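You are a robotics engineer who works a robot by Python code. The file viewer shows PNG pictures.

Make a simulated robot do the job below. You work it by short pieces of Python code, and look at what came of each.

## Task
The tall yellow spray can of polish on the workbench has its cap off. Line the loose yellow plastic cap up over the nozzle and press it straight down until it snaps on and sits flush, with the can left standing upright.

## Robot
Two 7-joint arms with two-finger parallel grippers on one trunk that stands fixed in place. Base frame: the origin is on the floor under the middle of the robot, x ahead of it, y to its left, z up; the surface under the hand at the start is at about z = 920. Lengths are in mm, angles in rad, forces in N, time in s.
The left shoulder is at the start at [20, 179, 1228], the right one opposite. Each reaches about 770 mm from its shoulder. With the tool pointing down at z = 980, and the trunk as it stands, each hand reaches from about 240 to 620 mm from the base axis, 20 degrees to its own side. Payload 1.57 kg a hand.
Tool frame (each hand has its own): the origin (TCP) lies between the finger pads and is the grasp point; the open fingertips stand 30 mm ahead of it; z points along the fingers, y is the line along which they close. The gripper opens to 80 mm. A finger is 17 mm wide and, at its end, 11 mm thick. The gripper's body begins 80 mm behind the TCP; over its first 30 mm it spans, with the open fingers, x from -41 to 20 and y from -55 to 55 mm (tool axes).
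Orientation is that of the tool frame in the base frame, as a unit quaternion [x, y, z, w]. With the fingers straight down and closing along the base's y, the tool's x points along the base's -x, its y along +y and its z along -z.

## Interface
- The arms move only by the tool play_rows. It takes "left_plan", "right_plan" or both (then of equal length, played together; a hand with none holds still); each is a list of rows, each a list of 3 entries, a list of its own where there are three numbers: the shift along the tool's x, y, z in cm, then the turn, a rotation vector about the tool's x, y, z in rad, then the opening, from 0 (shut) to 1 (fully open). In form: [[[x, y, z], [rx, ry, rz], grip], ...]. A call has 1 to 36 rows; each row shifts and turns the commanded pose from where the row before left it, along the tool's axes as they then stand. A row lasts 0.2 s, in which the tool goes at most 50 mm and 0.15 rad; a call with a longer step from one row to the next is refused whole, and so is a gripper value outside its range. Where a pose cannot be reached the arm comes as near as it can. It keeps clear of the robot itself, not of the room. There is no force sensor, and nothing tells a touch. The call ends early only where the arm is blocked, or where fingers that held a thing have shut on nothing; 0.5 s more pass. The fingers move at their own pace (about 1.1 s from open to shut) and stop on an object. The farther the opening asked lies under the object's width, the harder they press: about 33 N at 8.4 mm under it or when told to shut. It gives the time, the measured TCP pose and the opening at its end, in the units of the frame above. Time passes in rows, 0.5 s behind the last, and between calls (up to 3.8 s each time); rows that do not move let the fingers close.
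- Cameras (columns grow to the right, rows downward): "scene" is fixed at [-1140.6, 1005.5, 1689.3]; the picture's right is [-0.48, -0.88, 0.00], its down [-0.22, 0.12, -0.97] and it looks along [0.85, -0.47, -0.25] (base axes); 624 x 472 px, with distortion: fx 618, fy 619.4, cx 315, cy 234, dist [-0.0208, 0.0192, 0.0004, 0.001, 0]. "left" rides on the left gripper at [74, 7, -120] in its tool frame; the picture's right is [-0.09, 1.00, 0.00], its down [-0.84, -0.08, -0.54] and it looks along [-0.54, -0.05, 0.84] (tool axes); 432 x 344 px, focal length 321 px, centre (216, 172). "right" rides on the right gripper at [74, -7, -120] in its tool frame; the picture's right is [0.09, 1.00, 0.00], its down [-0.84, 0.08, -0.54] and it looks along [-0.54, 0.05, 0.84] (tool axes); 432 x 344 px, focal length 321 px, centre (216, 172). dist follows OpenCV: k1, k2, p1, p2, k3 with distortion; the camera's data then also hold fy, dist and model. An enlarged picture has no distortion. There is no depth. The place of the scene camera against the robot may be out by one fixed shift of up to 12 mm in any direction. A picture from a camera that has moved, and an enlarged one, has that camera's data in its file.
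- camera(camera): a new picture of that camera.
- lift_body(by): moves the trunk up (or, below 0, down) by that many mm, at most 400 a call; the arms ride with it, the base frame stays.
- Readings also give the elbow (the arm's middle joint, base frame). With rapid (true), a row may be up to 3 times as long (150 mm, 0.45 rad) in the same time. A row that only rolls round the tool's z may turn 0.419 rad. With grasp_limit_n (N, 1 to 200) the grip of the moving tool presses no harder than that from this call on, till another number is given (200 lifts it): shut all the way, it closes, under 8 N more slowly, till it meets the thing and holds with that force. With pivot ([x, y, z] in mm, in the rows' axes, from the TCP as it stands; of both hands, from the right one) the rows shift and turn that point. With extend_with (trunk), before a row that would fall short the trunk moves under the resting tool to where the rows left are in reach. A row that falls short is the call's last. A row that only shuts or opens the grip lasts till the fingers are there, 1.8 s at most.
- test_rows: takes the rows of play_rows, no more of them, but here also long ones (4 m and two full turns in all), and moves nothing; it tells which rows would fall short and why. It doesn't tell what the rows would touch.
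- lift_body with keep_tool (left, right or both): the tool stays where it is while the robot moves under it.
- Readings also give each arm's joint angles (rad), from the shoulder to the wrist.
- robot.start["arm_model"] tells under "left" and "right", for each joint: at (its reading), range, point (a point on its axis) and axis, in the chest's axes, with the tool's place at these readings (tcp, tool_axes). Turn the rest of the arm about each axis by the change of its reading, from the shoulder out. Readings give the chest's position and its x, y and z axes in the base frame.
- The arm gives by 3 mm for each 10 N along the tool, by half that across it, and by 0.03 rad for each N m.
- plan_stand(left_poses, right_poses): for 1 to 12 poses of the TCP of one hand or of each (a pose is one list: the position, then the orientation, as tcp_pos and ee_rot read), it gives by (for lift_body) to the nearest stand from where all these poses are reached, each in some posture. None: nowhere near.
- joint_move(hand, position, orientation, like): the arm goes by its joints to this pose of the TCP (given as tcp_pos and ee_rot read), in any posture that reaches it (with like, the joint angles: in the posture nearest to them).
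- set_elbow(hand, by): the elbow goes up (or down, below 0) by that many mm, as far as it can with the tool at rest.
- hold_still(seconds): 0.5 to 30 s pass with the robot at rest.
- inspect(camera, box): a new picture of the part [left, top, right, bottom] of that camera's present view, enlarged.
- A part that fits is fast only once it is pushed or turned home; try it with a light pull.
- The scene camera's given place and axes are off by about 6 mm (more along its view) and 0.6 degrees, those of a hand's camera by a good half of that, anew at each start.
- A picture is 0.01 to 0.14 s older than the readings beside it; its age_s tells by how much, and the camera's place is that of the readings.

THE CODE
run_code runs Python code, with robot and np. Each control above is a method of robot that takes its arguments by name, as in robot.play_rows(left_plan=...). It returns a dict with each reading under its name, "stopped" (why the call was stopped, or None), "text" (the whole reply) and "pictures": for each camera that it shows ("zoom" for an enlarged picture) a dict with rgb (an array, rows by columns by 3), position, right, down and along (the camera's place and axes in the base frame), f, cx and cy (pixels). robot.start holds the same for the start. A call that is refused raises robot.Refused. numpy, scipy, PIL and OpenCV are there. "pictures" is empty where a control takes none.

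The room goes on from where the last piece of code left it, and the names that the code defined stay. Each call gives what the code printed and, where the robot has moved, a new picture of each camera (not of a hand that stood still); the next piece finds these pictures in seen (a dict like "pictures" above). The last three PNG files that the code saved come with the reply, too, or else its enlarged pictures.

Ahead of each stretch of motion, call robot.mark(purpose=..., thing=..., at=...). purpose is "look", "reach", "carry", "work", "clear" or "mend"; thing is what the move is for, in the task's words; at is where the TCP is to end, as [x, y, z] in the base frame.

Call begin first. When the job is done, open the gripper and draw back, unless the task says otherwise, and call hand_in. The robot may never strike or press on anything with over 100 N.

Request:
begin()

```text
The code runs in /workdir/runs/start0.
time: 0.0
left_tcp_pos: [332.9, 223.3, 1345.0]
left_ee_rot: [-0.001, 1.0, -0.001, 0.0]
left_finger_gap: 79.8
left_joint angles: [-0.251, 2.534, 0.707, 1.459, 2.494, -1.831, 0.504]
left_elbow: [102.9, 329.3, 1464.6]
right_tcp_pos: [399.5, -35.5, 1249.1]
right_ee_rot: [-0.002, 1.0, -0.001, 0.001]
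right_finger_gap: 80.1
right_joint angles: [1.936, 0.333, -1.288, 1.396, 1.871, -2.011, 1.18]
right_elbow: [284.8, -248.6, 1339.2]
trunk travel left (down, up): [-281.0, 289.0]
chest position: [0.7, -0.4, 1229.5]
chest axes: [[1.0, 0.0, 0.0], [0.0, 1.0, 0.0], [0.0, 0.0, 1.0]]
at 0 s; pictures: scene, right, left
```

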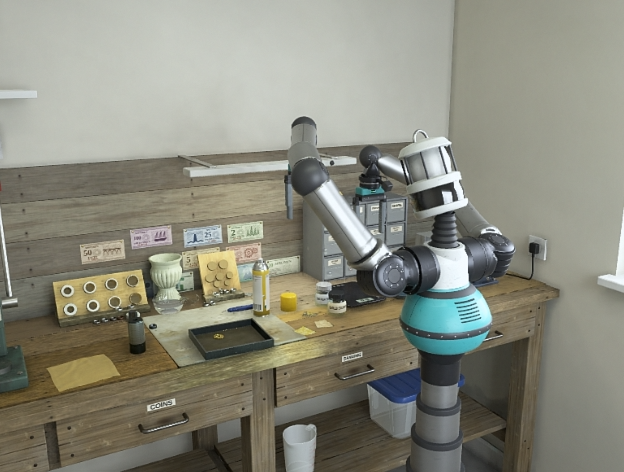

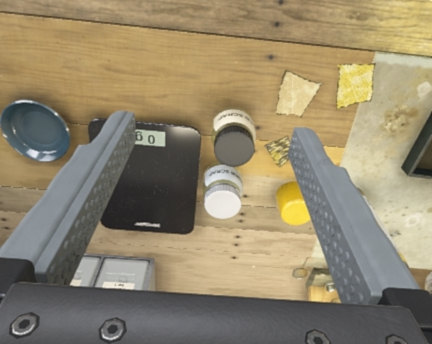

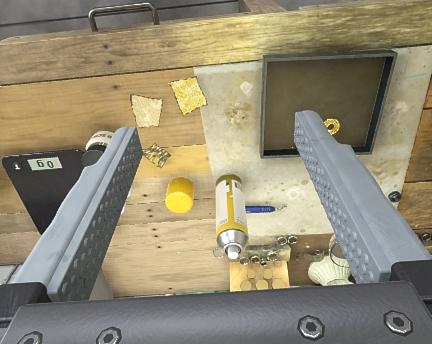

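```python
from PIL import Image
import json
S=robot.start
print({k:(v if k not in('pictures','text') else None) for k,v in S.items()})
for c,p in S['pictures'].items():
    print(c,{k:v for k,v in p.items() if k!='rgb'})
z1=robot.inspect(camera='scene',box=[230,245,330,325])
z2=robot.inspect(camera='left',box=[155,160,275,270])
z3=robot.inspect(camera='right',box=[255,165,335,240])
for z in (z1,z2,z3):
    print({k:v for k,v in z['pictures']['zoom'].items() if k!='rgb'}, z['pictures']['zoom']['rgb'].shape)
```

```text
{'stopped': None, 'text': None, 'time': 0.0, 'left_tcp_pos': [332.9, 223.3, 1345.0], 'left_ee_rot': [-0.001, 1.0, -0.001, 0.0], 'left_finger_gap': 79.8, 'left_joint angles': [-0.251, 2.534, 0.707, 1.459, 2.494, -1.831, 0.504], 'left_elbow': [102.9, 329.3, 1464.6], 'right_tcp_pos': [399.5, -35.5, 1249.1], 'right_ee_rot': [-0.002, 1.0, -0.001, 0.001], 'right_finger_gap': 80.1, 'right_joint angles': [1.936, 0.333, -1.288, 1.396, 1.871, -2.011, 1.18], 'right_elbow': [284.8, -248.6, 1339.2], 'trunk travel left (down, up)': [-281.0, 289.0], 'chest position': [0.7, -0.4, 1229.5], 'chest axes': [[1.0, 0.0, 0.0], [0.0, 1.0, 0.0], [0.0, 0.0, 1.0]], 'pictures': None, 'arm_model': {'left': {'at': [-0.25045, 2.53335, 0.70651, 1.45962, 2.4946, -1.8312, 0.50457], 'range': [[-1.15192, 2.96706], [-0.40143, 2.56563], [-2.56563, 2.56563], [0.03491, 2.51327], [-2.86234, 2.86234], [-2.00713, 2.00713], [-3.00197, 3.00197]], 'point': [[20.0, 113.2, 0.0], [20.0, 179.2, 0.0], [37.8, 229.1, 69.5], [102.7, 330.5, 236.4], [178.6, 308.2, 280.4], [333.3, 223.0, 327.5], [333.4, 223.0, 272.5]], 'axis': [[0.0, -1.0, 0.0], [0.9688, 0.0, -0.2479], [-0.2034, -0.5714, -0.795], [0.5212, 0.6242, -0.582], [-0.8463, 0.4661, -0.2579], [-0.4823, -0.876, -0.0005], [-0.0008, -0.0002, 1.0]], 'slides':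 [False, False, False, False, False, False, False], 'tcp': [333.5, 223.0, 117.5], 'tool_axes': [[-1.0, -0.0012, -0.0008], [-0.0012, 1.0, 0.0002], [0.0008, 0.0002, -1.0]]}, 'right': {'at': [1.93557, 0.33249, -1.2884, 1.39591, 1.87064, -2.0101, 1.17984], 'range': [[-1.15192, 2.96706], [-0.40143, 2.56563], [-2.56563, 2.56563], [0.03491, 2.51327], [-2.86234, 2.86234], [-2.00713, 2.00713], [-3.00197, 3.00197]], 'point': [[20.0, -113.2, 0.0], [20.0, -179.2, 0.0], [97.1, -207.7, 29.5], [282.6, -248.6, 108.7], [335.9, -190.1, 152.9], [398.8, -37.1, 230.6], [398.8, -37.1, 175.6]], 'axis': [[0.0, -1.0, 0.0], [0.3568, 0.0, -0.9342], [0.883, -0.3264, 0.3372], [-0.4276, -0.2634, 0.8647], [0.3442, 0.8371, 0.4252], [0.9249, -0.3803, 0.0], [0.0, -0.0001, -1.0]], 'slides': [False, False, False, False, False, False, False], 'tcp': [398.8, -37.2, 20.6], 'tool_axes': [[-1.0, -0.0009, 0.0], [-0.0009, 1.0, -0.0001], [0.0, -0.0001, -1.0]]}}}
scene {'position': array([-1140.6,  1005.5,  1689.3]), 'right': array([-0.4801, -0.8772,  0.    ]), 'down': array([-0.2175,  0.1191, -0.9688]), 'along': array([ 0.8498, -0.4651, -0.248 ]), 'f': 618.0, 'cx': 315.0, 'cy': 234.0, 'fy': 619.4, 'dist': array([-0.0208,  0.0192,  0.0004,  0.001 ,  0.    ]), 'model': 'radial', 'age_s': 0.098}
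right {'position': array([ 324. ,  -43.6, 1369.3]), 'right': array([-9.370e-02,  9.956e-01,  2.000e-04]), 'down': array([0.836 , 0.0786, 0.543 ]), 'along': array([ 0.5407,  0.051 , -0.8397]), 'f': 321.1, 'cx': 216.0, 'cy': 172.0, 'age_s': 0.126}
left {'position': array([ 260.7,  229.4, 1465.5]), 'right': array([0.0908, 0.9959, 0.001 ]), 'down': array([ 0.8359, -0.0768,  0.5434]), 'along': array([ 0.5413, -0.0485, -0.8395]), 'f': 321.1, 'cx': 216.0, 'cy': 172.0, 'age_s': 0.124}
{'position': array([-1140.6,  1005.5,  1689.3]), 'right': array([-0.4801, -0.8772,  0.    ]), 'down': array([-0.2175,  0.1191, -0.9688]), 'along': array([ 0.8498, -0.4651, -0.248 ]), 'f': 3643.2, 'cx': 518.8, 'cy': -64.8, 'age_s': 0.098} (471, 624, 3)
{'position': array([ 260.7,  229.4, 1465.5]), 'right': array([0.0908, 0.9959, 0.001 ]), 'down': array([ 0.8359, -0.0768,  0.5434]), 'along': array([ 0.5413, -0.0485, -0.8395]), 'f': 1004.1, 'cx': 219.1, 'cy': 37.5, 'age_s': 0.124} (344, 432, 3)
{'position': array([ 324. ,  -43.6, 1369.3]), 'right': array([-9.370e-02,  9.956e-01,  2.000e-04]), 'down': array([0.836 , 0.0786, 0.543 ]), 'along': array([ 0.5407,  0.051 , -0.8397]), 'f': 1472.7, 'cx': -146.3, 'cy': 32.1, 'age_s': 0.126} (344, 432, 3)
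at 0 s; pictures: 002_zoom.png, 003_zoom.png, 004_zoom.png
```

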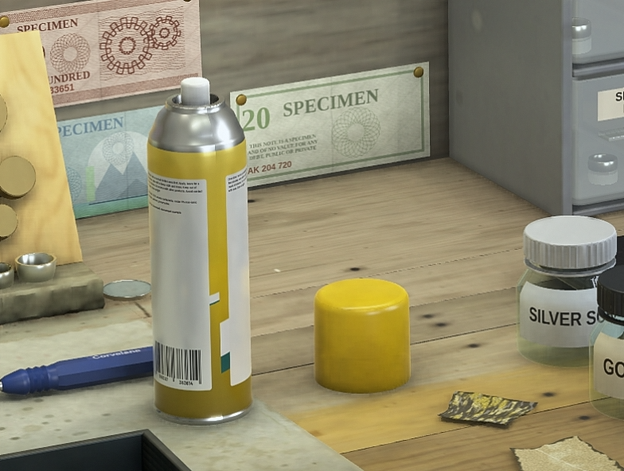

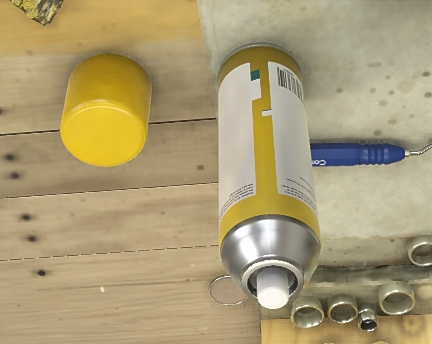

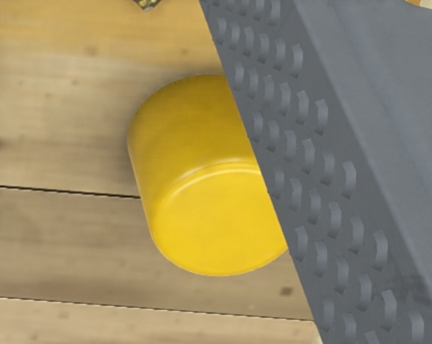

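```python
def ray(p,u,v):
    d=p['along']+p['right']*(u-p['cx'])/p['f']+p['down']*(v-p['cy'])/p.get('fy',p['f'])
    return np.array(p['position'],float), d/np.linalg.norm(d)
def proj(p,X):
    d=np.asarray(X,float)-p['position']
    z=d@p['along']
    return np.stack([p['cx']+p['f']*(d@p['right'])/z, p['cy']+p.get('fy',p['f'])*(d@p['down'])/z],-1)
def tri(rs):
    A=np.zeros((3,3));b=np.zeros(3)
    for o,d in rs:
        M=np.eye(3)-np.outer(d,d);A+=M;b+=M@o
    X=np.linalg.solve(A,b)
    return X,[np.linalg.norm(np.cross(X-o,d)) for o,d in rs]
def onz(p,u,v,z):
    o,d=ray(p,u,v);return o+d*(z-o[2])/d[2]
Zs,Zl,Zr=[z['pictures']['zoom'] for z in (z1,z2,z3)]
print('cap top',tri([ray(Zs,362,293),ray(Zl,103,135),ray(Zr,225,222)]))
print('cap top',tri([ray(Zl,103,135),ray(Zr,225,222)]))
print('nozzle',tri([ray(Zs,195,81),ray(Zl,273,297)]))
print('can base',onz(Zs,204,408,920),onz(Zl,261,70,920))
print('cap base',onz(Zs,363,377,920),onz(Zl,110,82,920))
z4=robot.inspect(camera='left',box=[204,215,262,262])['pictures']['zoom']
z5=robot.inspect(camera='left',box=[150,170,208,217])['pictures']['zoom']
z6=robot.inspect(camera='scene',box=[150,120,450,370])['pictures']['zoom']
```

```text
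cap top (array([655.27038845, 122.29595579, 961.58464967]), [np.float64(3.876903208301046), np.float64(3.430979562721061), np.float64(0.5002687916362625)])
cap top (array([651.37011283, 120.32615817, 964.65981455]), [np.float64(0.9042164603006402), np.float64(0.9042164603006849)])
nozzle (array([ 658.94009899,  223.95292842, 1103.27425721]), [np.float64(3.1901983156270024), np.float64(3.1901983156268385)])
can base [635.9654854  235.95306684 920.        ] [640.44988269 223.14235988 920.        ]
cap base [635.82807446 135.8802173  920.        ] [640.95239338 122.30169057 920.        ]
at 0 s; pictures: 005_zoom.png, 006_zoom.png, 007_zoom.png
```

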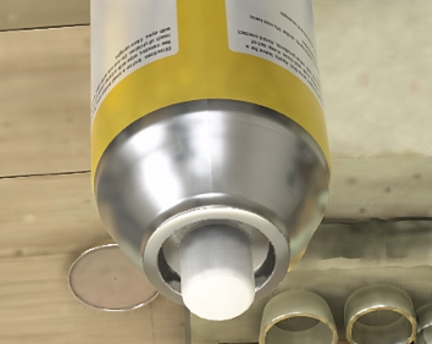

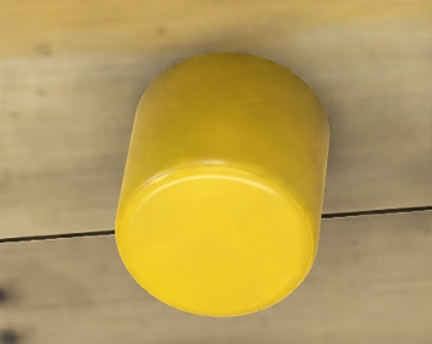

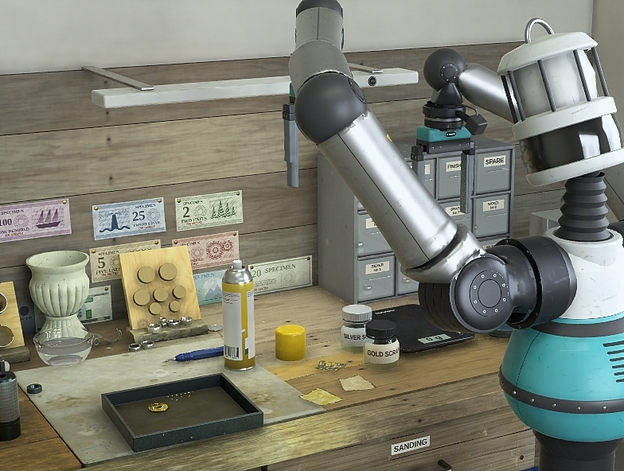

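```python
from scipy.spatial.transform import Rotation as Rot, Slerp
P=S['pictures']
print('white jar top',tri([ray(P['right'],222,203),ray(Zs,569,228)]))
print('black jar top',tri([ray(P['right'],234,147),ray(z6,381,325)]))
print('wall foot',onz(Zs,450,157,918),onz(Zs,250,190,918))
print('cabinet corner',onz(Zs,572,216,918))
print('bench front',onz(P['left'],200,20,918))
print('tray',onz(P['left'],263,57,940),onz(P['left'],263,157,940))
for x in (700,750,800,850,900,930):
    for uv in ((103,100),(417,77),(86,68)):
        o,d=ray(z6,*uv);print(x,uv,(o+d*(x-o[0])/d[0]).round(),end=' ')
    print()
def Rtilt(th,yaw=0):
    z=np.array([np.sin(th),0,-np.cos(th)]);y=np.array([0,1.,0]);x=np.cross(y,z)
    return Rot.from_euler('z',yaw)*Rot.from_matrix(np.c_[x,y,z])
def rows_from(p0,R0,poses):
    rows=[];p=np.array(p0,float);R=R0
    for q,Q,g in poses:
        rows.append([(R.inv().apply(np.array(q)-p)/10).tolist(),(R.inv()*Q).as_rotvec().tolist(),float(g)])
        p=np.array(q,float);R=Q
    return rows
p0=np.array(S['left_tcp_pos']);R0=Rot.from_quat(S['left_ee_rot'])
Rg=Rtilt(np.radians(45))
G=np.array([648,121,952.]);pre=G-Rg.apply([0,0,85])
print(pre)
t=robot.test_rows(left_plan=rows_from(p0,R0,[(pre,Rg,1),(G,Rg,1),(G+[0,0,200],Rg,1),([652,222,1152],Rg,1),([652,222,1085],Rg,1)]))
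print(t['text'])
z7=robot.inspect(camera='scene',box=[335,135,435,215])['pictures']['zoom']
```

```text
white jar top (array([630.27969453,  -2.44079718, 986.59786414]), [np.float64(5.2194370964624675), np.float64(5.219437096462342)])
black jar top (array([531.62486765,   3.63000678, 987.12213568]), [np.float64(4.779528345400509), np.float64(4.77952834540053)])
wall foot [ 984.06033846 -103.239619    918.        ] [984.58015606  47.83880981 918.        ]
cabinet corner [ 833.9025962  -114.93520272  918.        ]
bench front [331.12709985 198.56544734 918.        ]
tray [390.41095533 292.81621769 940.        ] [573.99400877 290.6920842  940.        ]
700 (103, 100) [ 700.  440. 1400.] 700 (417, 77) [ 700. -165. 1399.] 700 (86, 68) [ 700.  465. 1453.] 
750 (103, 100) [ 750.  424. 1392.] 750 (417, 77) [ 750. -197. 1391.] 750 (86, 68) [ 750.  450. 1447.] 
800 (103, 100) [ 800.  409. 1384.] 800 (417, 77) [ 800. -229. 1383.] 800 (86, 68) [ 800.  436. 1441.] 
850 (103, 100) [ 850.  394. 1376.] 850 (417, 77) [ 850. -261. 1375.] 850 (86, 68) [ 850.  421. 1434.] 
900 (103, 100) [ 900.  378. 1368.] 900 (417, 77) [ 900. -292. 1367.] 900 (86, 68) [ 900.  406. 1428.] 
930 (103, 100) [ 930.  369. 1364.] 930 (417, 77) [ 930. -312. 1362.] 930 (86, 68) [ 930.  398. 1424.] 
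[ 587.8959236  121.        1012.1040764]
left hand would fall short: row 1, 2, 3, 4, 5 (row 1: joint 1, 2 at its end (1 is at the shoulder); short by 48.0 mm and 0.087 rad; another posture of the arm reaches the last pose; with extend_with the robot looks for a place from which the rows are in reach)
at 0 s; pictures: scene, 009_zoom.png
```

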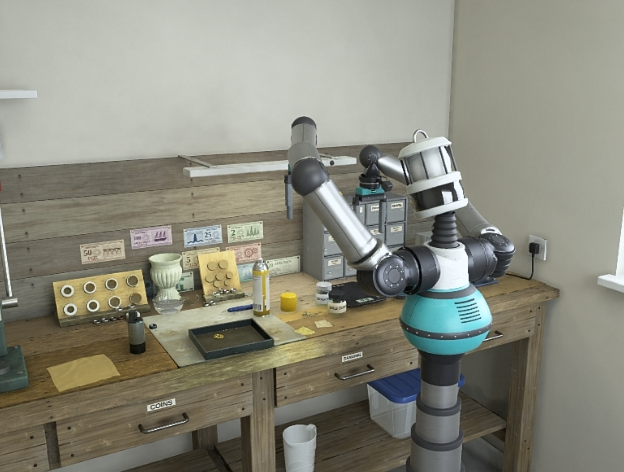

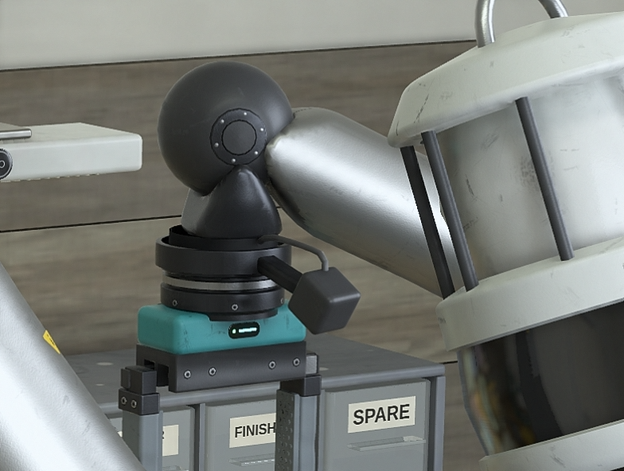

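```python
from scipy.optimize import least_squares
M=S['arm_model']['left']
at=np.array(M['at']);rng=np.array(M['range']);pts=np.array(M['point']);axs=np.array(M['axis'])
chest=np.array(S['chest position'])
def fk(q,chest=chest):
    R=np.eye(3);t=np.zeros(3);J=[]
    for i in range(7):
        J.append(R@pts[i]+t+chest)
        Ri=Rot.from_rotvec(axs[i]/np.linalg.norm(axs[i])*(q[i]-at[i])).as_matrix()
        t=R@(pts[i]-Ri@pts[i])+t;R=R@Ri
    return R@np.array(M['tcp'])+t+chest, Rot.from_matrix(R@np.array(M['tool_axes']).T),np.array(J)
def ik(p,R,q0,w=1e-3):
    f=lambda q:np.r_[(fk(q)[0]-p)/100,(fk(q)[1]*R.inv()).as_rotvec(),w*(q-q0)]
    r=least_squares(f,np.clip(q0,rng[:,0]+.03,rng[:,1]-.03),bounds=(rng[:,0]+.02,rng[:,1]-.02))
    return r.x,np.linalg.norm(r.fun[:6])
np.set_printoptions(precision=3,suppress=True,linewidth=160)
rs=np.random.RandomState(0)
sol=[]
for k in range(40):
    q,e=ik(G,Rg,rs.uniform(rng[:,0],rng[:,1]))
    if e<1e-3: sol.append(q)
sol.sort(key=lambda q:np.linalg.norm(q-at))
for q in sol: print(q,np.linalg.norm(q-at).round(2),fk(q)[2][3].round())
print(robot.plan_stand(left_poses=[list(map(float,np.r_[p,Rg.as_quat()])) for p in (pre,G,G+[0,0,200],[652,222,1152],[652,222,1085])])['text'])
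```

```text
[ 0.868  0.229 -0.642  1.163  0.26  -1.105  0.522] 3.74 [ 255.  228. 1061.]
[ 0.978  0.336 -0.915  1.163  0.413 -1.052  0.696] 3.75 [ 264.  254. 1086.]
[ 1.017  0.362 -1.002  1.163  0.458 -1.031  0.747] 3.77 [ 268.  260. 1095.]
[ 0.794  0.101 -0.393  1.163  0.107 -1.134  0.349] 3.81 [ 246.  197. 1044.]
[ 0.769  0.029 -0.269  1.163  0.026 -1.14   0.259] 3.87 [ 243.  180. 1039.]
[ 0.748 -0.103 -0.055  1.163 -0.115 -1.133  0.1  ] 4.01 [ 238.  147. 1036.]
[ 0.747 -0.14   0.006  1.163 -0.155 -1.128  0.056] 4.05 [ 237.  138. 1037.]
[ 1.336  0.44  -1.623  1.163  0.738 -0.845  1.083] 4.1 [ 288.  277. 1164.]
[ 1.359  0.438 -1.667  1.163  0.756 -0.829  1.105] 4.13 [ 290.  277. 1169.]
[ 0.801 -0.381  0.421  1.163 -0.409 -1.053 -0.232] 4.4 [ 236.   81. 1057.]
[ 0.801 -0.381  0.421  1.163 -0.409 -1.053 -0.232] 4.4 [ 236.   81. 1057.]
[ 0.801 -0.381  0.421  1.163 -0.409 -1.053 -0.232] 4.4 [ 236.   81. 1057.]
[ 0.801 -0.381  0.421  1.162  2.732  1.053  2.909] 4.89 [ 236.   81. 1057.]
[ 0.777 -0.322  0.31   1.162  2.796  1.078  2.982] 4.91 [ 235.   95. 1049.]
[ 0.777 -0.322  0.31   1.162  2.796  1.078  2.982] 4.91 [ 235.   95. 1049.]
[ 1.519  0.4   -1.976  1.162 -2.265  0.71  -1.876] 7.05 [ 298.  268. 1204.]
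[ 1.664  0.315 -2.286  1.162 -2.153  0.571 -1.704] 7.06 [ 305.  249. 1237.]
[ 1.347  0.439 -1.645  1.162 -2.395  0.837 -2.048] 7.08 [ 289.  277. 1166.]
[ 1.763  0.207 -2.546  1.162 -2.073  0.436 -1.537] 7.09 [ 308.  223. 1262.]
[ 1.23   0.435 -1.424  1.162 -2.487  0.911 -2.162] 7.12 [ 282.  276. 1141.]
[ 1.063  0.386 -1.098  1.162 -2.636  1.006 -2.339] 7.22 [ 271.  265. 1105.]
[ 0.954  0.317 -0.86   1.162 -2.758  1.063 -2.48 ] 7.33 [ 263.  249. 1081.]
[ 0.892  0.258 -0.709  1.162 -2.842  1.093 -2.576] 7.42 [ 257.  235. 1067.]
[ 0.892  0.258 -0.709  1.162 -2.842  1.093 -2.576] 7.42 [ 257.  235. 1067.]
by: 0.0
at 0 s; pictures: scene
```

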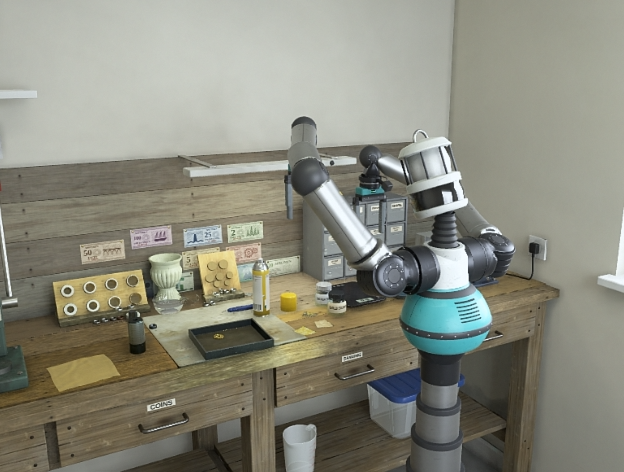

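```python
def path(q1,n=21):
    return [fk(at+(q1-at)*s) for s in np.linspace(0,1,n)]
def dev(pp,a,b):
    d=(b-a)/np.linalg.norm(b-a);s=np.clip((pp-a)@d,0,np.linalg.norm(b-a))
    return np.linalg.norm(pp-(a+np.outer(s,d)),axis=1).max()
def ik3(p,R,q0,q3):
    f=lambda q:np.r_[(fk(q)[0]-p)/100,(fk(q)[1]*R.inv()).as_rotvec(),q[2]-q3]
    r=least_squares(f,np.clip(q0,rng[:,0]+.03,rng[:,1]-.03),bounds=(rng[:,0]+.02,rng[:,1]-.02))
    return r.x,np.linalg.norm(r.fun)
for back in (130,200):
  T=G-Rg.apply([0,0,back])
  for q3 in (-0.3,-0.6,-0.9,-1.2,-1.5,-1.9,-2.3):
    q,e=ik3(T,Rg,np.array([1,.36,q3,1.5,.45,-1,.75]),q3)
    pp=np.array([a[0] for a in path(q)])
    print(back,q,round(e,4),'dev',dev(pp,p0,T).round(),'minz',pp[:,2].min().round(),'max',pp.max(0).round())
q,e=ik3(G-Rg.apply([0,0,170]),Rg,np.array([1,.36,-1,1.5,.45,-1,.75]),-1.0)
for a in path(q,11): print(a[0].round(),a[1].apply([0,0,1]),a[2][3].round(),a[2][5].round())
```

```text
130 [ 0.659  0.114 -0.3    1.8    0.07  -1.645  0.318] 0.0 dev 357.0 minz 959.0 max [ 556.  504. 1347.]
130 [ 0.794  0.387 -0.6    1.8    0.322 -1.581  0.637] 0.0 dev 348.0 minz 975.0 max [ 556.  499. 1347.]
130 [ 0.981  0.566 -0.9    1.8    0.502 -1.475  0.878] 0.0 dev 343.0 minz 988.0 max [ 556.  498. 1347.]
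130 [ 1.195  0.667 -1.2    1.8    0.631 -1.359  1.062] 0.0 dev 341.0 minz 996.0 max [ 556.  498. 1347.]
130 [ 1.421  0.706 -1.5    1.799  0.729 -1.238  1.217] 0.0 dev 340.0 minz 1000.0 max [ 556.  497. 1347.]
130 [ 1.725  0.675 -1.9    1.799  0.832 -1.059  1.414] 0.0 dev 334.0 minz 1000.0 max [ 556.  495. 1347.]
130 [ 2.009  0.538 -2.3    1.799  0.908 -0.836  1.644] 0.0 dev 324.0 minz 995.0 max [ 556.  488. 1347.]
200 [ 0.688  0.126 -0.3    2.037  0.096 -1.905  0.344] 0.0 dev 339.0 minz 996.0 max [ 507.  480. 1347.]
200 [ 0.85   0.45  -0.6    2.037  0.418 -1.806  0.732] 0.0 dev 324.0 minz 1019.0 max [ 507.  472. 1347.]
200 [ 1.064  0.647 -0.9    2.037  0.616 -1.663  0.984] 0.0 dev 316.0 minz 1034.0 max [ 507.  470. 1347.]
200 [ 1.301  0.752 -1.2    2.037  0.742 -1.522  1.159] 0.0 dev 313.0 minz 1043.0 max [ 507.  470. 1347.]
200 [ 1.549  0.792 -1.5    2.037  0.831 -1.384  1.297] 0.0 dev 311.0 minz 1048.0 max [ 507.  472. 1347.]
200 [ 1.88   0.761 -1.9    2.037  0.922 -1.187  1.467] 0.0 dev 306.0 minz 1051.0 max [ 507.  470. 1347.]
200 [ 2.196  0.617 -2.3    2.037  0.99  -0.939  1.666] 0.0 dev 296.0 minz 1052.0 max [ 507.  465. 1347.]
[ 334.  223. 1347.] [ 0.001  0.    -1.   ] [ 103.  330. 1466.] [ 334.  223. 1557.]
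[ 332.  319. 1332.] [ 0.093  0.026 -0.995] [  70.  377. 1439.] [ 312.  314. 1541.]
[ 321.  399. 1294.] [ 0.137  0.045 -0.99 ] [  44.  416. 1400.] [ 293.  389. 1502.]
[ 315.  454. 1239.] [ 0.151  0.054 -0.987] [  30.  445. 1351.] [ 283.  442. 1446.]
[ 319.  480. 1174.] [ 0.153  0.055 -0.987] [  30.  463. 1297.] [ 287.  468. 1381.]
[ 339.  476. 1110.] [ 0.163  0.058 -0.985] [  45.  470. 1244.] [ 305.  464. 1317.]
[ 374.  446. 1059.] [ 0.197  0.067 -0.978] [  73.  465. 1196.] [ 333.  432. 1264.]
[ 419.  391. 1026.] [ 0.269  0.081 -0.96 ] [ 112.  448. 1159.] [ 362.  374. 1228.]
[ 466.  316. 1018.] [ 0.387  0.087 -0.918] [ 156.  420. 1135.] [ 385.  297. 1211.]
[ 506.  224. 1034.] [ 0.541  0.066 -0.838] [ 203.  383. 1126.] [ 392.  210. 1211.]
[ 528.  121. 1072.] [ 0.707 -0.    -0.707] [ 246.  338. 1131.] [ 379.  121. 1221.]
at 0 s; pictures: none, as the robot has not moved
```

```python
T=np.array([492,128,1112.])
q,e=ik3(T,Rg,np.array([1,.36,-1,1.5,.45,-1,.75]),-1.2);print(q,e)
def show(r):
    print({k:r[k] for k in ('stopped','time','left_tcp_pos','left_ee_rot','left_finger_gap','left_joint angles','left_elbow','chest position') if k in r})
robot.mark(purpose='reach',thing='yellow plastic cap',at=G.tolist())
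try:
    r=robot.joint_move(hand='left',position=T.tolist(),orientation=Rg.as_quat().tolist(),like=q.tolist())
    print(r['text'])
except robot.Refused as ex: print('refused',ex)
```

```text
[ 1.355  0.795 -1.2    2.1    0.805 -1.554  1.179] 3.95688658741399e-11
time: 4.4
left_tcp_pos: [492.6, 127.2, 1111.0]
left_ee_rot: [0.001, 0.924, 0.0, 0.382]
left_finger_gap: 79.8
left_joint angles: [1.372, 0.794, -1.215, 2.098, 0.812, -1.55, 1.185]
left_elbow: [241.1, 367.5, 1193.6]
right_tcp_pos: [399.5, -35.5, 1249.2]
right_ee_rot: [-0.001, 1.0, -0.001, 0.001]
right_finger_gap: 80.1
right_joint angles: [1.937, 0.332, -1.288, 1.395, 1.871, -2.011, 1.18]
right_elbow: [283.7, -248.4, 1340.9]
trunk travel left (down, up): [-281.0, 289.0]
chest position: [0.7, -0.4, 1229.0]
chest axes: [[1.0, 0.0, 0.0], [0.0, 1.0, 0.0], [0.0, 0.0, 1.0]]
at 4 s; pictures: scene, left
```

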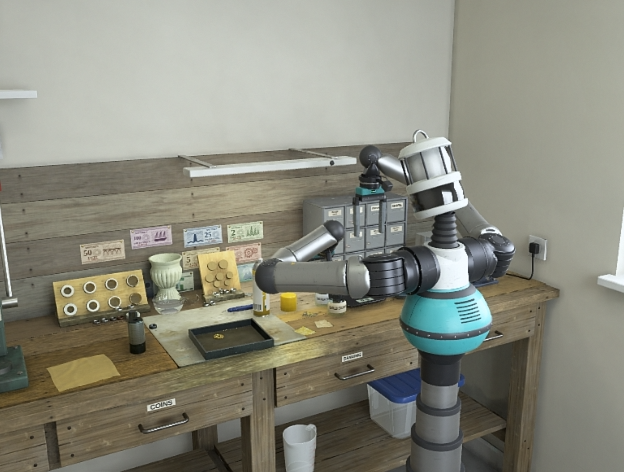

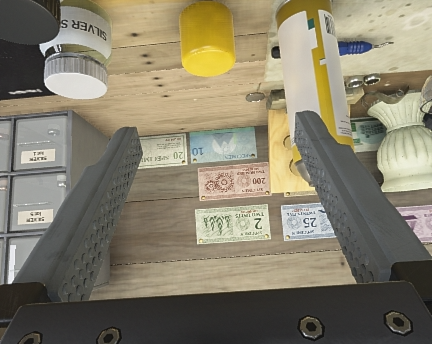

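```python
views={}
def zoom(cam,box): return robot.inspect(camera=cam,box=[int(b) for b in box])['pictures']['zoom']
def save(name,*ims,scale=1):
    h=max(i.shape[0] for i in ims)
    a=np.hstack([np.pad(i,((0,h-i.shape[0]),(0,0),(0,0))) for i in ims]).astype(np.uint8)
    im=Image.fromarray(a)
    if scale!=1: im=im.resize((int(im.width*scale),int(im.height*scale)),Image.LANCZOS)
    im.save(name)
def mosaic():
    return [zoom('left',[x,y,x+144,y+115]) for y in (0,90,180) for x in (0,144,288)]
rB=r
B=dict(full=seen['left'],mos=mosaic(),cap=zoom('left',[155,0,260,84]),can=zoom('left',[245,0,385,112]),can2=zoom('left',[265,105,375,192]),fl=zoom('left',[95,115,167,172]),fr=zoom('left',[275,100,347,157]))
save('a.png',B['cap']['rgb'],B['can2']['rgb'],scale=2)
save('b.png',B['fl']['rgb'],B['fr']['rgb'],scale=2)
print({k:v for k,v in B['full'].items() if k!='rgb'})
```

```text
{'position': array([ 354.5,  132.8, 1144.7]), 'right': array([0.065, 0.996, 0.067]), 'down': array([ 0.207, -0.079,  0.975]), 'along': array([ 0.976, -0.049, -0.211]), 'f': 321.1, 'cx': 216.0, 'cy': 172.0, 'age_s': 0.12}
at 4 s; pictures: a.png, b.png
```

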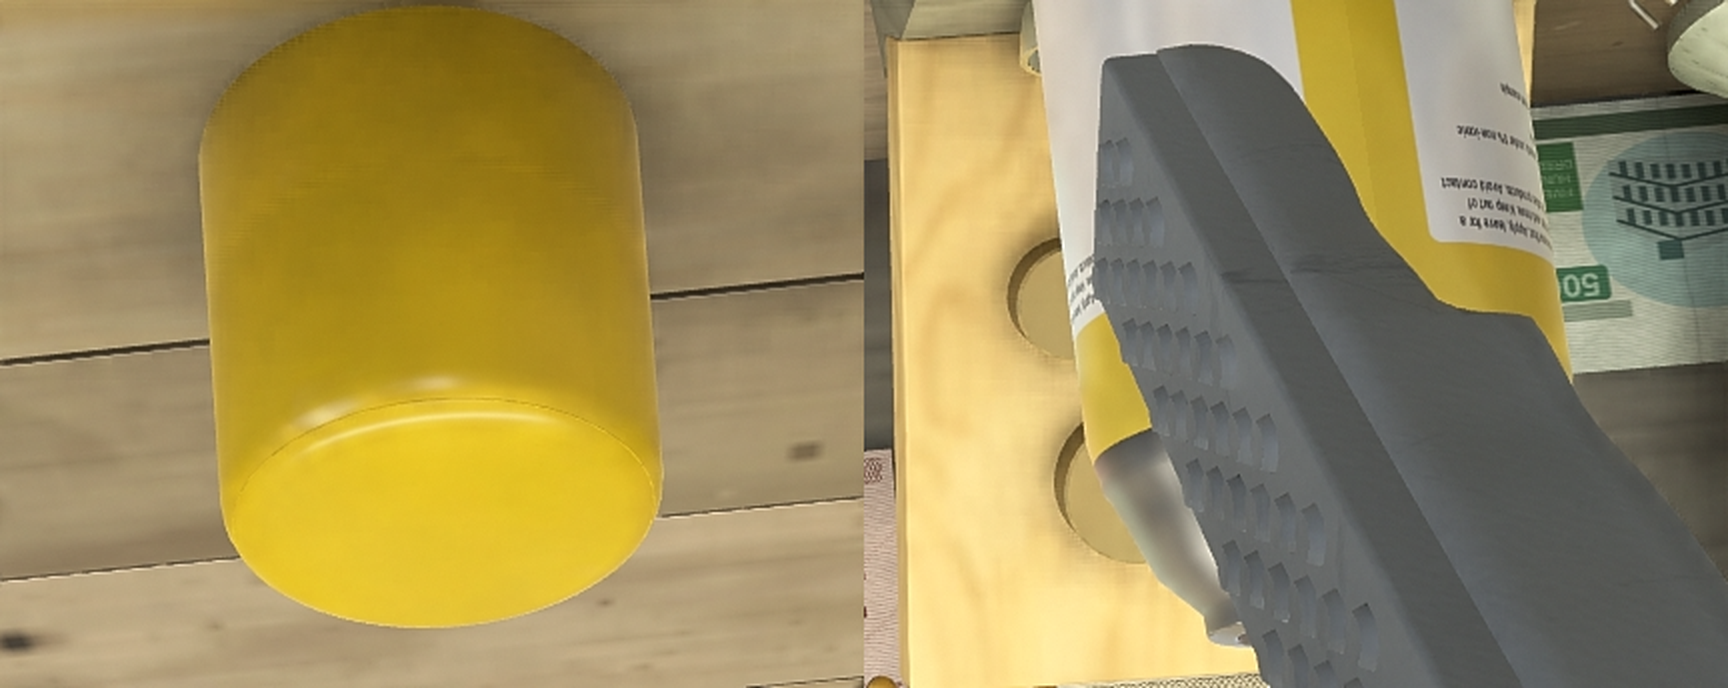

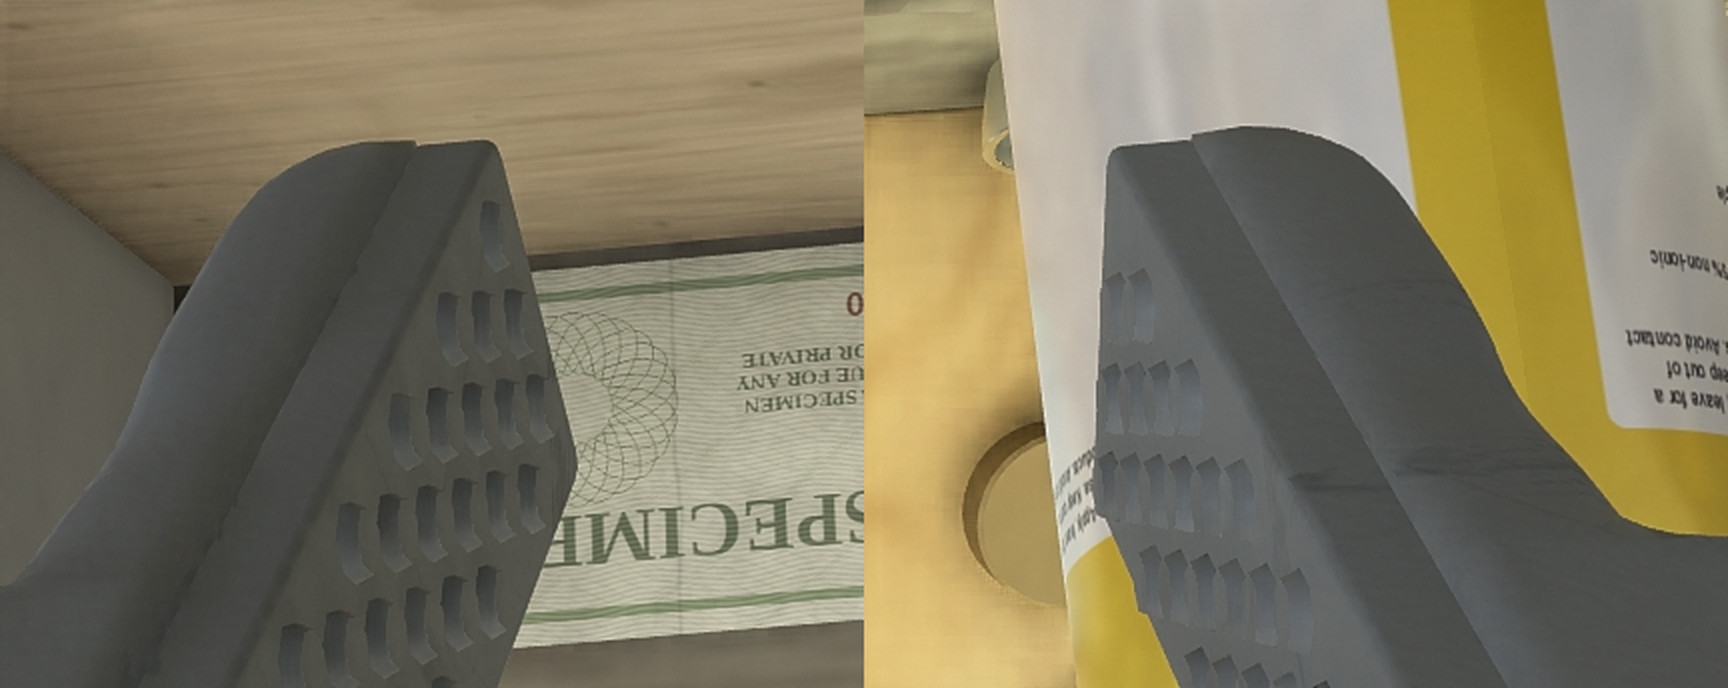

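```python
import cv2
from scipy.spatial import ConvexHull
from scipy import ndimage as ndi
def pose(r): return np.array(r['left_tcp_pos'],float),Rot.from_quat(r['left_ee_rot'])
pB,RB=pose(rB)
for nm,sy in (('fl',-1),('fr',1)):
    print(nm,[ (2*proj(B[nm],pB+RB.apply([sx*8.5,sy*39.9,30]))+[864*(sy>0),0]).round() for sx in (1,-1)],B[nm]['f'])
def yellow_contour(p,seed,thr=0.68):
    im=p['rgb'].astype(float)
    sat=1-im[...,2]/np.maximum(im[...,0],1)
    m=ndi.gaussian_filter(sat,0.7)>thr
    m=ndi.binary_opening(m,iterations=2)
    lab,n=ndi.label(m);m=ndi.binary_fill_holes(lab==lab[seed[1],seed[0]])
    c=max(cv2.findContours(m.astype(np.uint8),cv2.RETR_EXTERNAL,cv2.CHAIN_APPROX_NONE)[0],key=len)[:,0,:].astype(float)+0.5
    h,w=m.shape
    return c[(c[:,0]>2)&(c[:,0]<w-2)&(c[:,1]>2)&(c[:,1]<h-2)]
ang=np.linspace(0,2*np.pi,96,endpoint=False)
def revolve(c,prof,R=None):
    X=np.vstack([np.c_[r*np.cos(ang),r*np.sin(ang),np.full(len(ang),z)] for r,z in prof])
    return (X if R is None else R.apply(X))+c
def hulldist(uv,c):
    E=ConvexHull(uv).equations
    return (c@E[:,:2].T+E[:,2]).max(1)
def capprof(r,h,f,r2=None):
    r2=r if r2 is None else r2
    return [(r,0)]+[(r2-f+f*np.cos(a),h-f+f*np.sin(a)) for a in np.linspace(0,np.pi/2,5)]
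cA=yellow_contour(z5,(215,240),.6);cB=yellow_contour(B['cap'],(215,240),.6);cS=yellow_contour(Zs,(362,340),.66)
def res(x,obs):
    X=revolve(x[:3],capprof(*x[3:6]))
    return np.concatenate([(hulldist(proj(p,X),c)+.5)*np.linalg.norm(x[:3]-p['position'])/p['f'] for p,c in obs])
f=least_squares(res,[648,121,918,26,50,4],args=([(z5,cA),(B['cap'],cB)],),loss='soft_l1',f_scale=.2)
print(f.x,np.sqrt(np.mean(f.fun**2)))
capfit=f.x
def draw(p,*sets,s=2):
    im=cv2.resize(np.ascontiguousarray(p['rgb']).astype(np.uint8),None,fx=s,fy=s,interpolation=cv2.INTER_CUBIC)
    for uv,col in zip(sets,[(255,0,0),(0,0,255),(0,255,0),(255,0,255)]):
        for u,v in uv:
            if abs(u)<5000 and abs(v)<5000: cv2.circle(im,(int(u*s),int(v*s)),1,col,-1)
    return im
X=revolve(f.x[:3],capprof(*f.x[3:6]))
save('a.png',draw(z5,cA[::4],proj(z5,X)),draw(B['cap'],cB[::4],proj(B['cap'],X)))
save('b.png',draw(Zs,cS[::4],proj(Zs,X)),draw(Zr,proj(Zr,X)))
```

```text
fl [array([529., 121.]), array([612., 465.])] 1926.5
fr [array([1114.,  140.]), array([1097.,  501.])] 1926.5
[650.257 118.778 916.618  27.759  55.026  12.011] 1.3423444088423129
at 4 s; pictures: a.png
```

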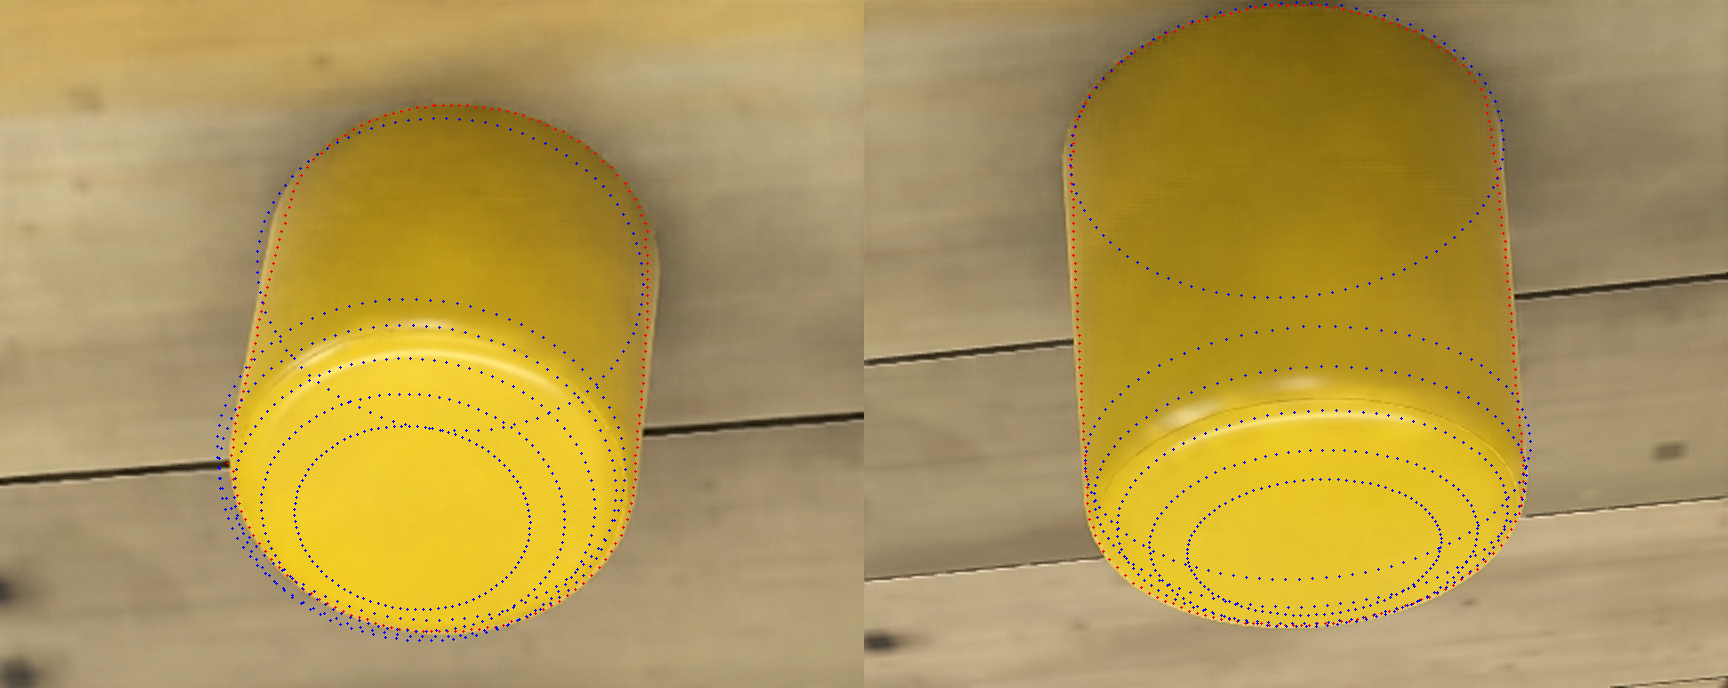

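```python
def refine(p,c,win=7,sig=0.8):
    # move contour points to the strongest colour edge along the normal
    im=np.stack([ndi.gaussian_filter(p['rgb'][...,k].astype(float),sig) for k in range(3)],-1)
    E=ConvexHull(c).equations
    n=E[(c@E[:,:2].T+E[:,2]).argmax(1),:2]
    return edge_along(im,c,n,win)
def edge_along(im,c,n,win):
    ts=np.arange(-win,win+.01,.25);out=[]
    for a,b in zip(c,n):
        xy=a+np.outer(ts,b)-.5
        if xy.min()<0 or xy[:,0].max()>im.shape[1]-1 or xy[:,1].max()>im.shape[0]-1: 
            xy=np.clip(xy,0,[im.shape[1]-1,im.shape[0]-1])
        v=np.stack([ndi.map_coordinates(im[...,k],[xy[:,1],xy[:,0]],order=1) for k in range(3)],-1)
        g=ndi.gaussian_filter1d(np.linalg.norm(np.gradient(v,axis=0),axis=1),2)
        i=g.argmax()
        if 1<i<len(ts)-2: out.append(a+b*ts[i])
    return np.array(out)
cA2=refine(z5,yellow_contour(z5,(215,240),.5)[::3],4);cB2=refine(B['cap'],yellow_contour(B['cap'],(215,240),.5)[::3],4)
def corr(p,m):
    A=np.c_[p['right'],p['down'],p['along']]
    U,_,Vt=np.linalg.svd(A);A=U@Vt
    A2=A@Rot.from_rotvec(np.array(m[3:6])*1e-3).as_matrix()
    return dict(position=p['position']+A@m[:3],right=A2[:,0],down=A2[:,1],along=A2[:,2],f=p['f'],cx=p['cx'],cy=p['cy'],rgb=p['rgb'])
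tips=[('fl',[8.5,-39.9,30],(497/2,139/2)),('fl',[-8.5,-39.9,30],(579/2,468/2)),('fr',[8.5,39.9,30],((1109-864)/2,146/2)),('fr',[-8.5,39.9,30],((1094-864)/2,500/2))]
def tipres(m,dz,hw):
    return np.concatenate([(proj(corr(B[n],m),pB+RB.apply([np.sign(X[0])*hw,X[1],X[2]+dz]))-uv)*170/1926 for n,X,uv in tips])
def res2(x):
    m=x[7:13]
    X=revolve(x[:3],capprof(*x[3:7]))
    o=[hulldist(proj(corr(p,m),X),c)*np.linalg.norm(x[:3]-p['position'])/p['f']/.5 for p,c in [(z5,cA2),(B['cap'],cB2)]]
    return np.concatenate(o+[m[:3]/2.5,m[3:]/4,tipres(m,x[13],x[14])/.4,[x[13]/1,(x[14]-8.5)/.5]])
f=least_squares(res2,np.r_[648,121,918,28,50,4,27,np.zeros(6),0,8.5],loss='soft_l1')
print(f.x,np.sqrt(np.mean(f.fun**2)));print(np.sqrt(np.diag(np.linalg.inv(f.jac.T@f.jac))))
capfit=f.x;m=f.x[7:13]
X=revolve(f.x[:3],capprof(*f.x[3:7]))
save('a.png',draw(z5,cA2,proj(corr(z5,m),X)),draw(B['cap'],cB2,proj(corr(B['cap'],m),X)))
```

```text
[652.011 118.206 918.959  28.105  51.556   4.878  27.482   1.848  -1.393   0.813  -9.282  -6.371   3.663  -1.23    8.219] 0.23565403001584936
[1.833 0.405 0.82  0.08  0.456 0.7   0.098 0.294 1.32  1.202 3.659 0.961 1.67  1.408 0.214]
at 4 s; pictures: a.png
```

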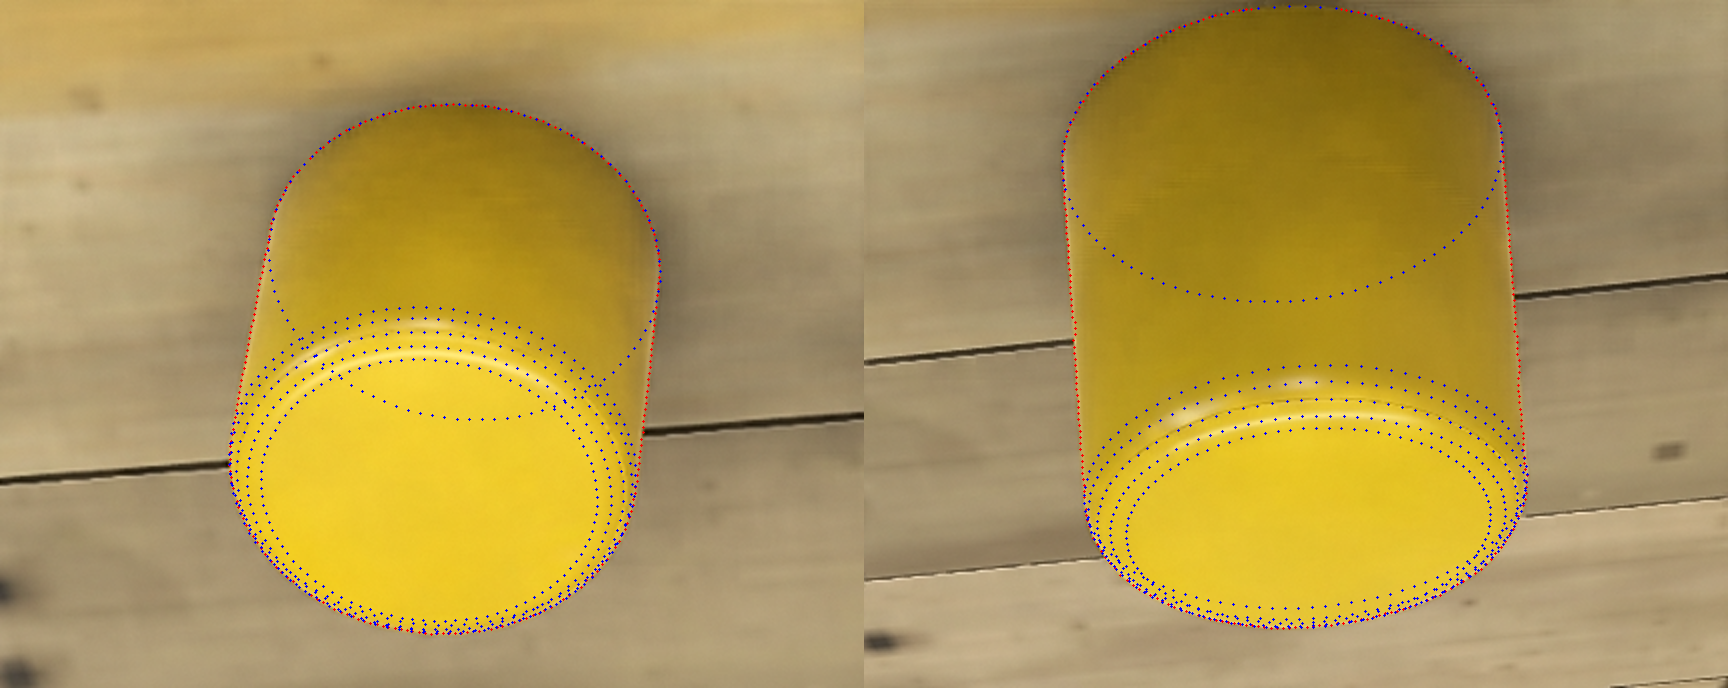

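```python
G=np.array([652,118.2,952.])
def ease(n): 
    s=np.arange(1,n+1)/n;return (1-np.cos(np.pi*s))/2
def line(p,R,q,Q,n,g):
    sl=Slerp([0,1],Rot.concatenate([R,Q]))
    return [(p+(q-p)*s,sl(min(s,1)),g) for s in ease(n)]
pre=G-Rg.apply([0,0,55])
print(robot.test_rows(left_plan=rows_from(pB,RB,[(pre,Rg,1),(G,Rg,1),(G+[0,0,205],Rg,1),([655,222,1157],Rg,1),([655,222,1085],Rg,1)]))['text'])
rC=robot.play_rows(left_plan=rows_from(pB,RB,line(pB,RB,pre,Rg,8,1)))
show(rC);print(pre)
```

```text
every row is in reach
{'stopped': None, 'time': 6.2, 'left_tcp_pos': [612.6, 118.3, 990.7], 'left_ee_rot': [-0.001, 0.924, 0.0, 0.382], 'left_finger_gap': 79.8, 'left_joint angles': [1.22, 0.539, -1.325, 1.445, 0.623, -1.112, 1.016], 'left_elbow': [267.8, 304.0, 1143.5], 'chest position': [0.8, -0.5, 1229.6]}
[613.109 118.2   990.891]
at 6 s; pictures: scene, left
```

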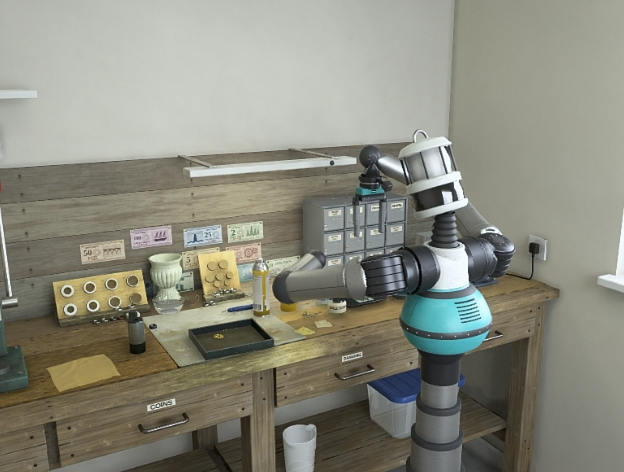

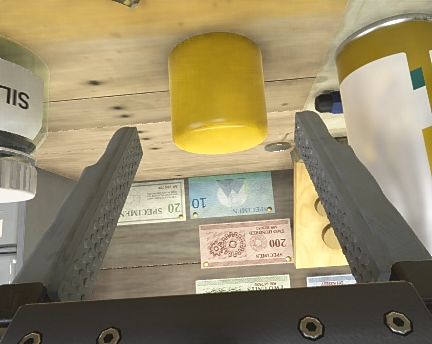

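```python
C=dict(full=seen['left'],mos=mosaic(),cap=zoom('left',[130,22,305,162]),can=zoom('left',[290,0,432,113]))
cC2=refine(C['cap'],yellow_contour(C['cap'],(215,200),.58)[::4],5)
obs=[(z5,cA2,.7),(B['cap'],cB2,.5),(C['cap'],cC2,.3)]
def res2(x):
    m=x[7:13]
    X=revolve(x[:3],capprof(*x[3:7]))
    o=[]
    for i,(p,c,s) in enumerate(obs):
        e=x[15+6*i:21+6*i]
        o+=[hulldist(proj(corr(p,m+e),X),c)*np.linalg.norm(x[:3]-p['position'])/p['f']/s,e[:3]/.4,e[3:]/1.5]
    return np.concatenate(o+[m[:3]/2.5,m[3:]/4,tipres(m,x[13],x[14])/.4,[x[13]/1,(x[14]-8.5)/.5]])
f=least_squares(res2,np.r_[capfit[:15],np.zeros(6*len(obs))],loss='soft_l1',f_scale=2)
print(f.x,np.sqrt(np.mean(f.fun**2)));print(np.sqrt(np.diag(np.linalg.inv(f.jac.T@f.jac)))[:15])
capfit=f.x;m=f.x[7:13]
X=revolve(f.x[:3],capprof(*f.x[3:7]))
save('a.png',draw(C['cap'],cC2,proj(corr(C['cap'],m+f.x[27:33]),X)),draw(C['can']))
```

```text
[653.124 119.68  918.074  28.136  51.843   4.745  27.451   0.932  -1.205   0.778  -7.795  -0.96    2.388  -1.082   8.226  -0.145   0.149  -0.087  -1.351
  -1.325   0.058   0.33   -0.063   0.309  -0.448   1.504  -0.198  -0.174  -0.101  -0.397   0.953  -0.348   0.401] 0.2997844518342887
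[1.151 0.488 0.925 0.072 0.232 0.36  0.077 0.416 0.803 0.996 2.541 2.121 1.595 1.01  0.204]
at 6 s; pictures: a.png
```

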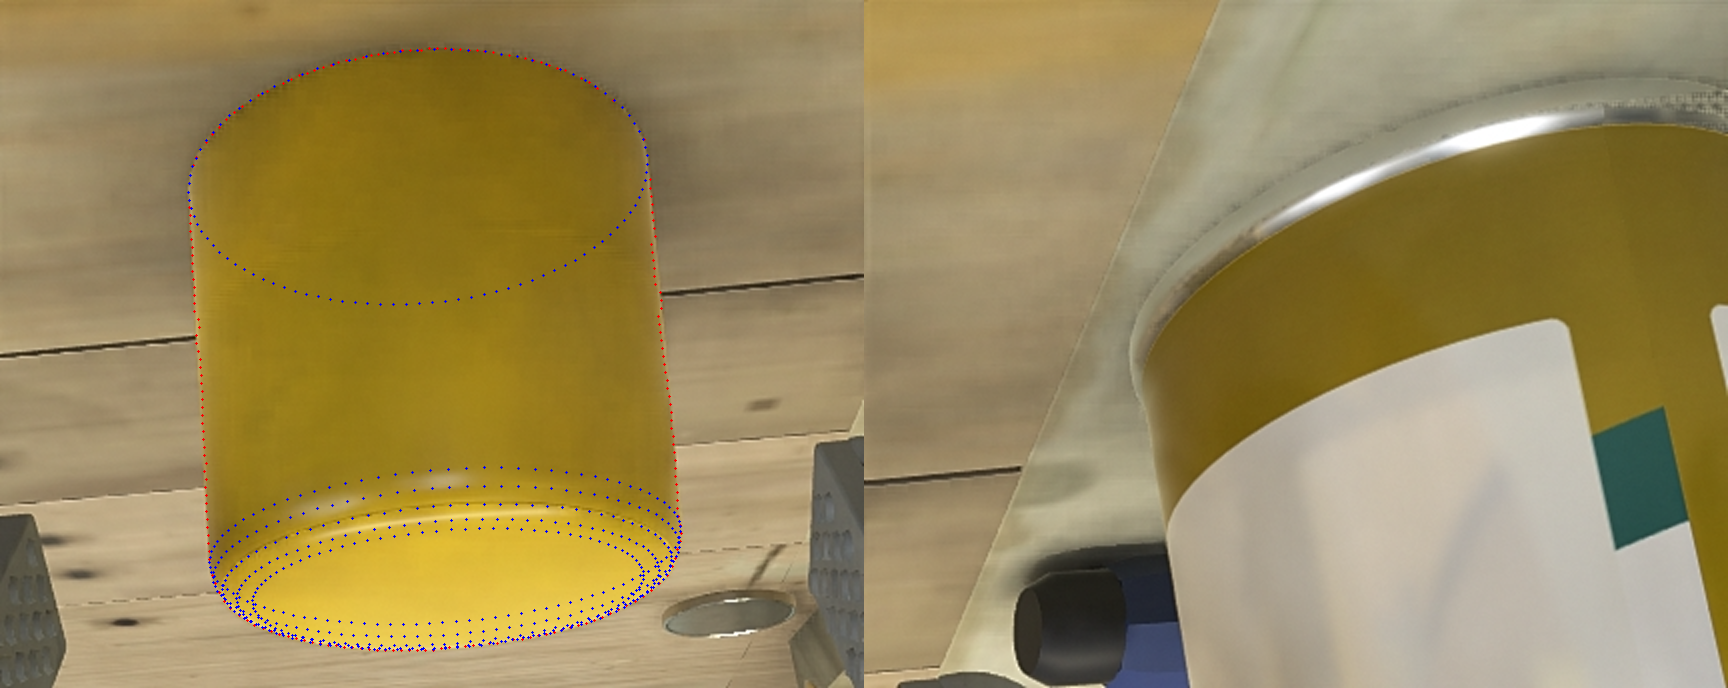

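```python
G=np.array([653,119.7,951.5])
pC,RC=pose(rC)
ps=line(pC,RC,G,Rg,5,1)
ps=[(p,R,g) for (p,R,_),g in zip(ps,[1,1,.95,.9,.85])]+[(G,Rg,.85),(G,Rg,0),(G,Rg,0)]
rD=robot.play_rows(left_plan=rows_from(pC,RC,ps))
show(rD)
```

```text
{'stopped': None, 'time': 8.6, 'left_tcp_pos': [652.0, 121.3, 952.1], 'left_ee_rot': [-0.001, 0.923, -0.002, 0.384], 'left_finger_gap': 56.1, 'left_joint angles': [1.187, 0.412, -1.328, 1.129, 0.623, -0.925, 0.916], 'left_elbow': [280.5, 270.8, 1131.6], 'chest position': [0.7, -0.4, 1229.6]}
at 9 s; pictures: scene, left
```

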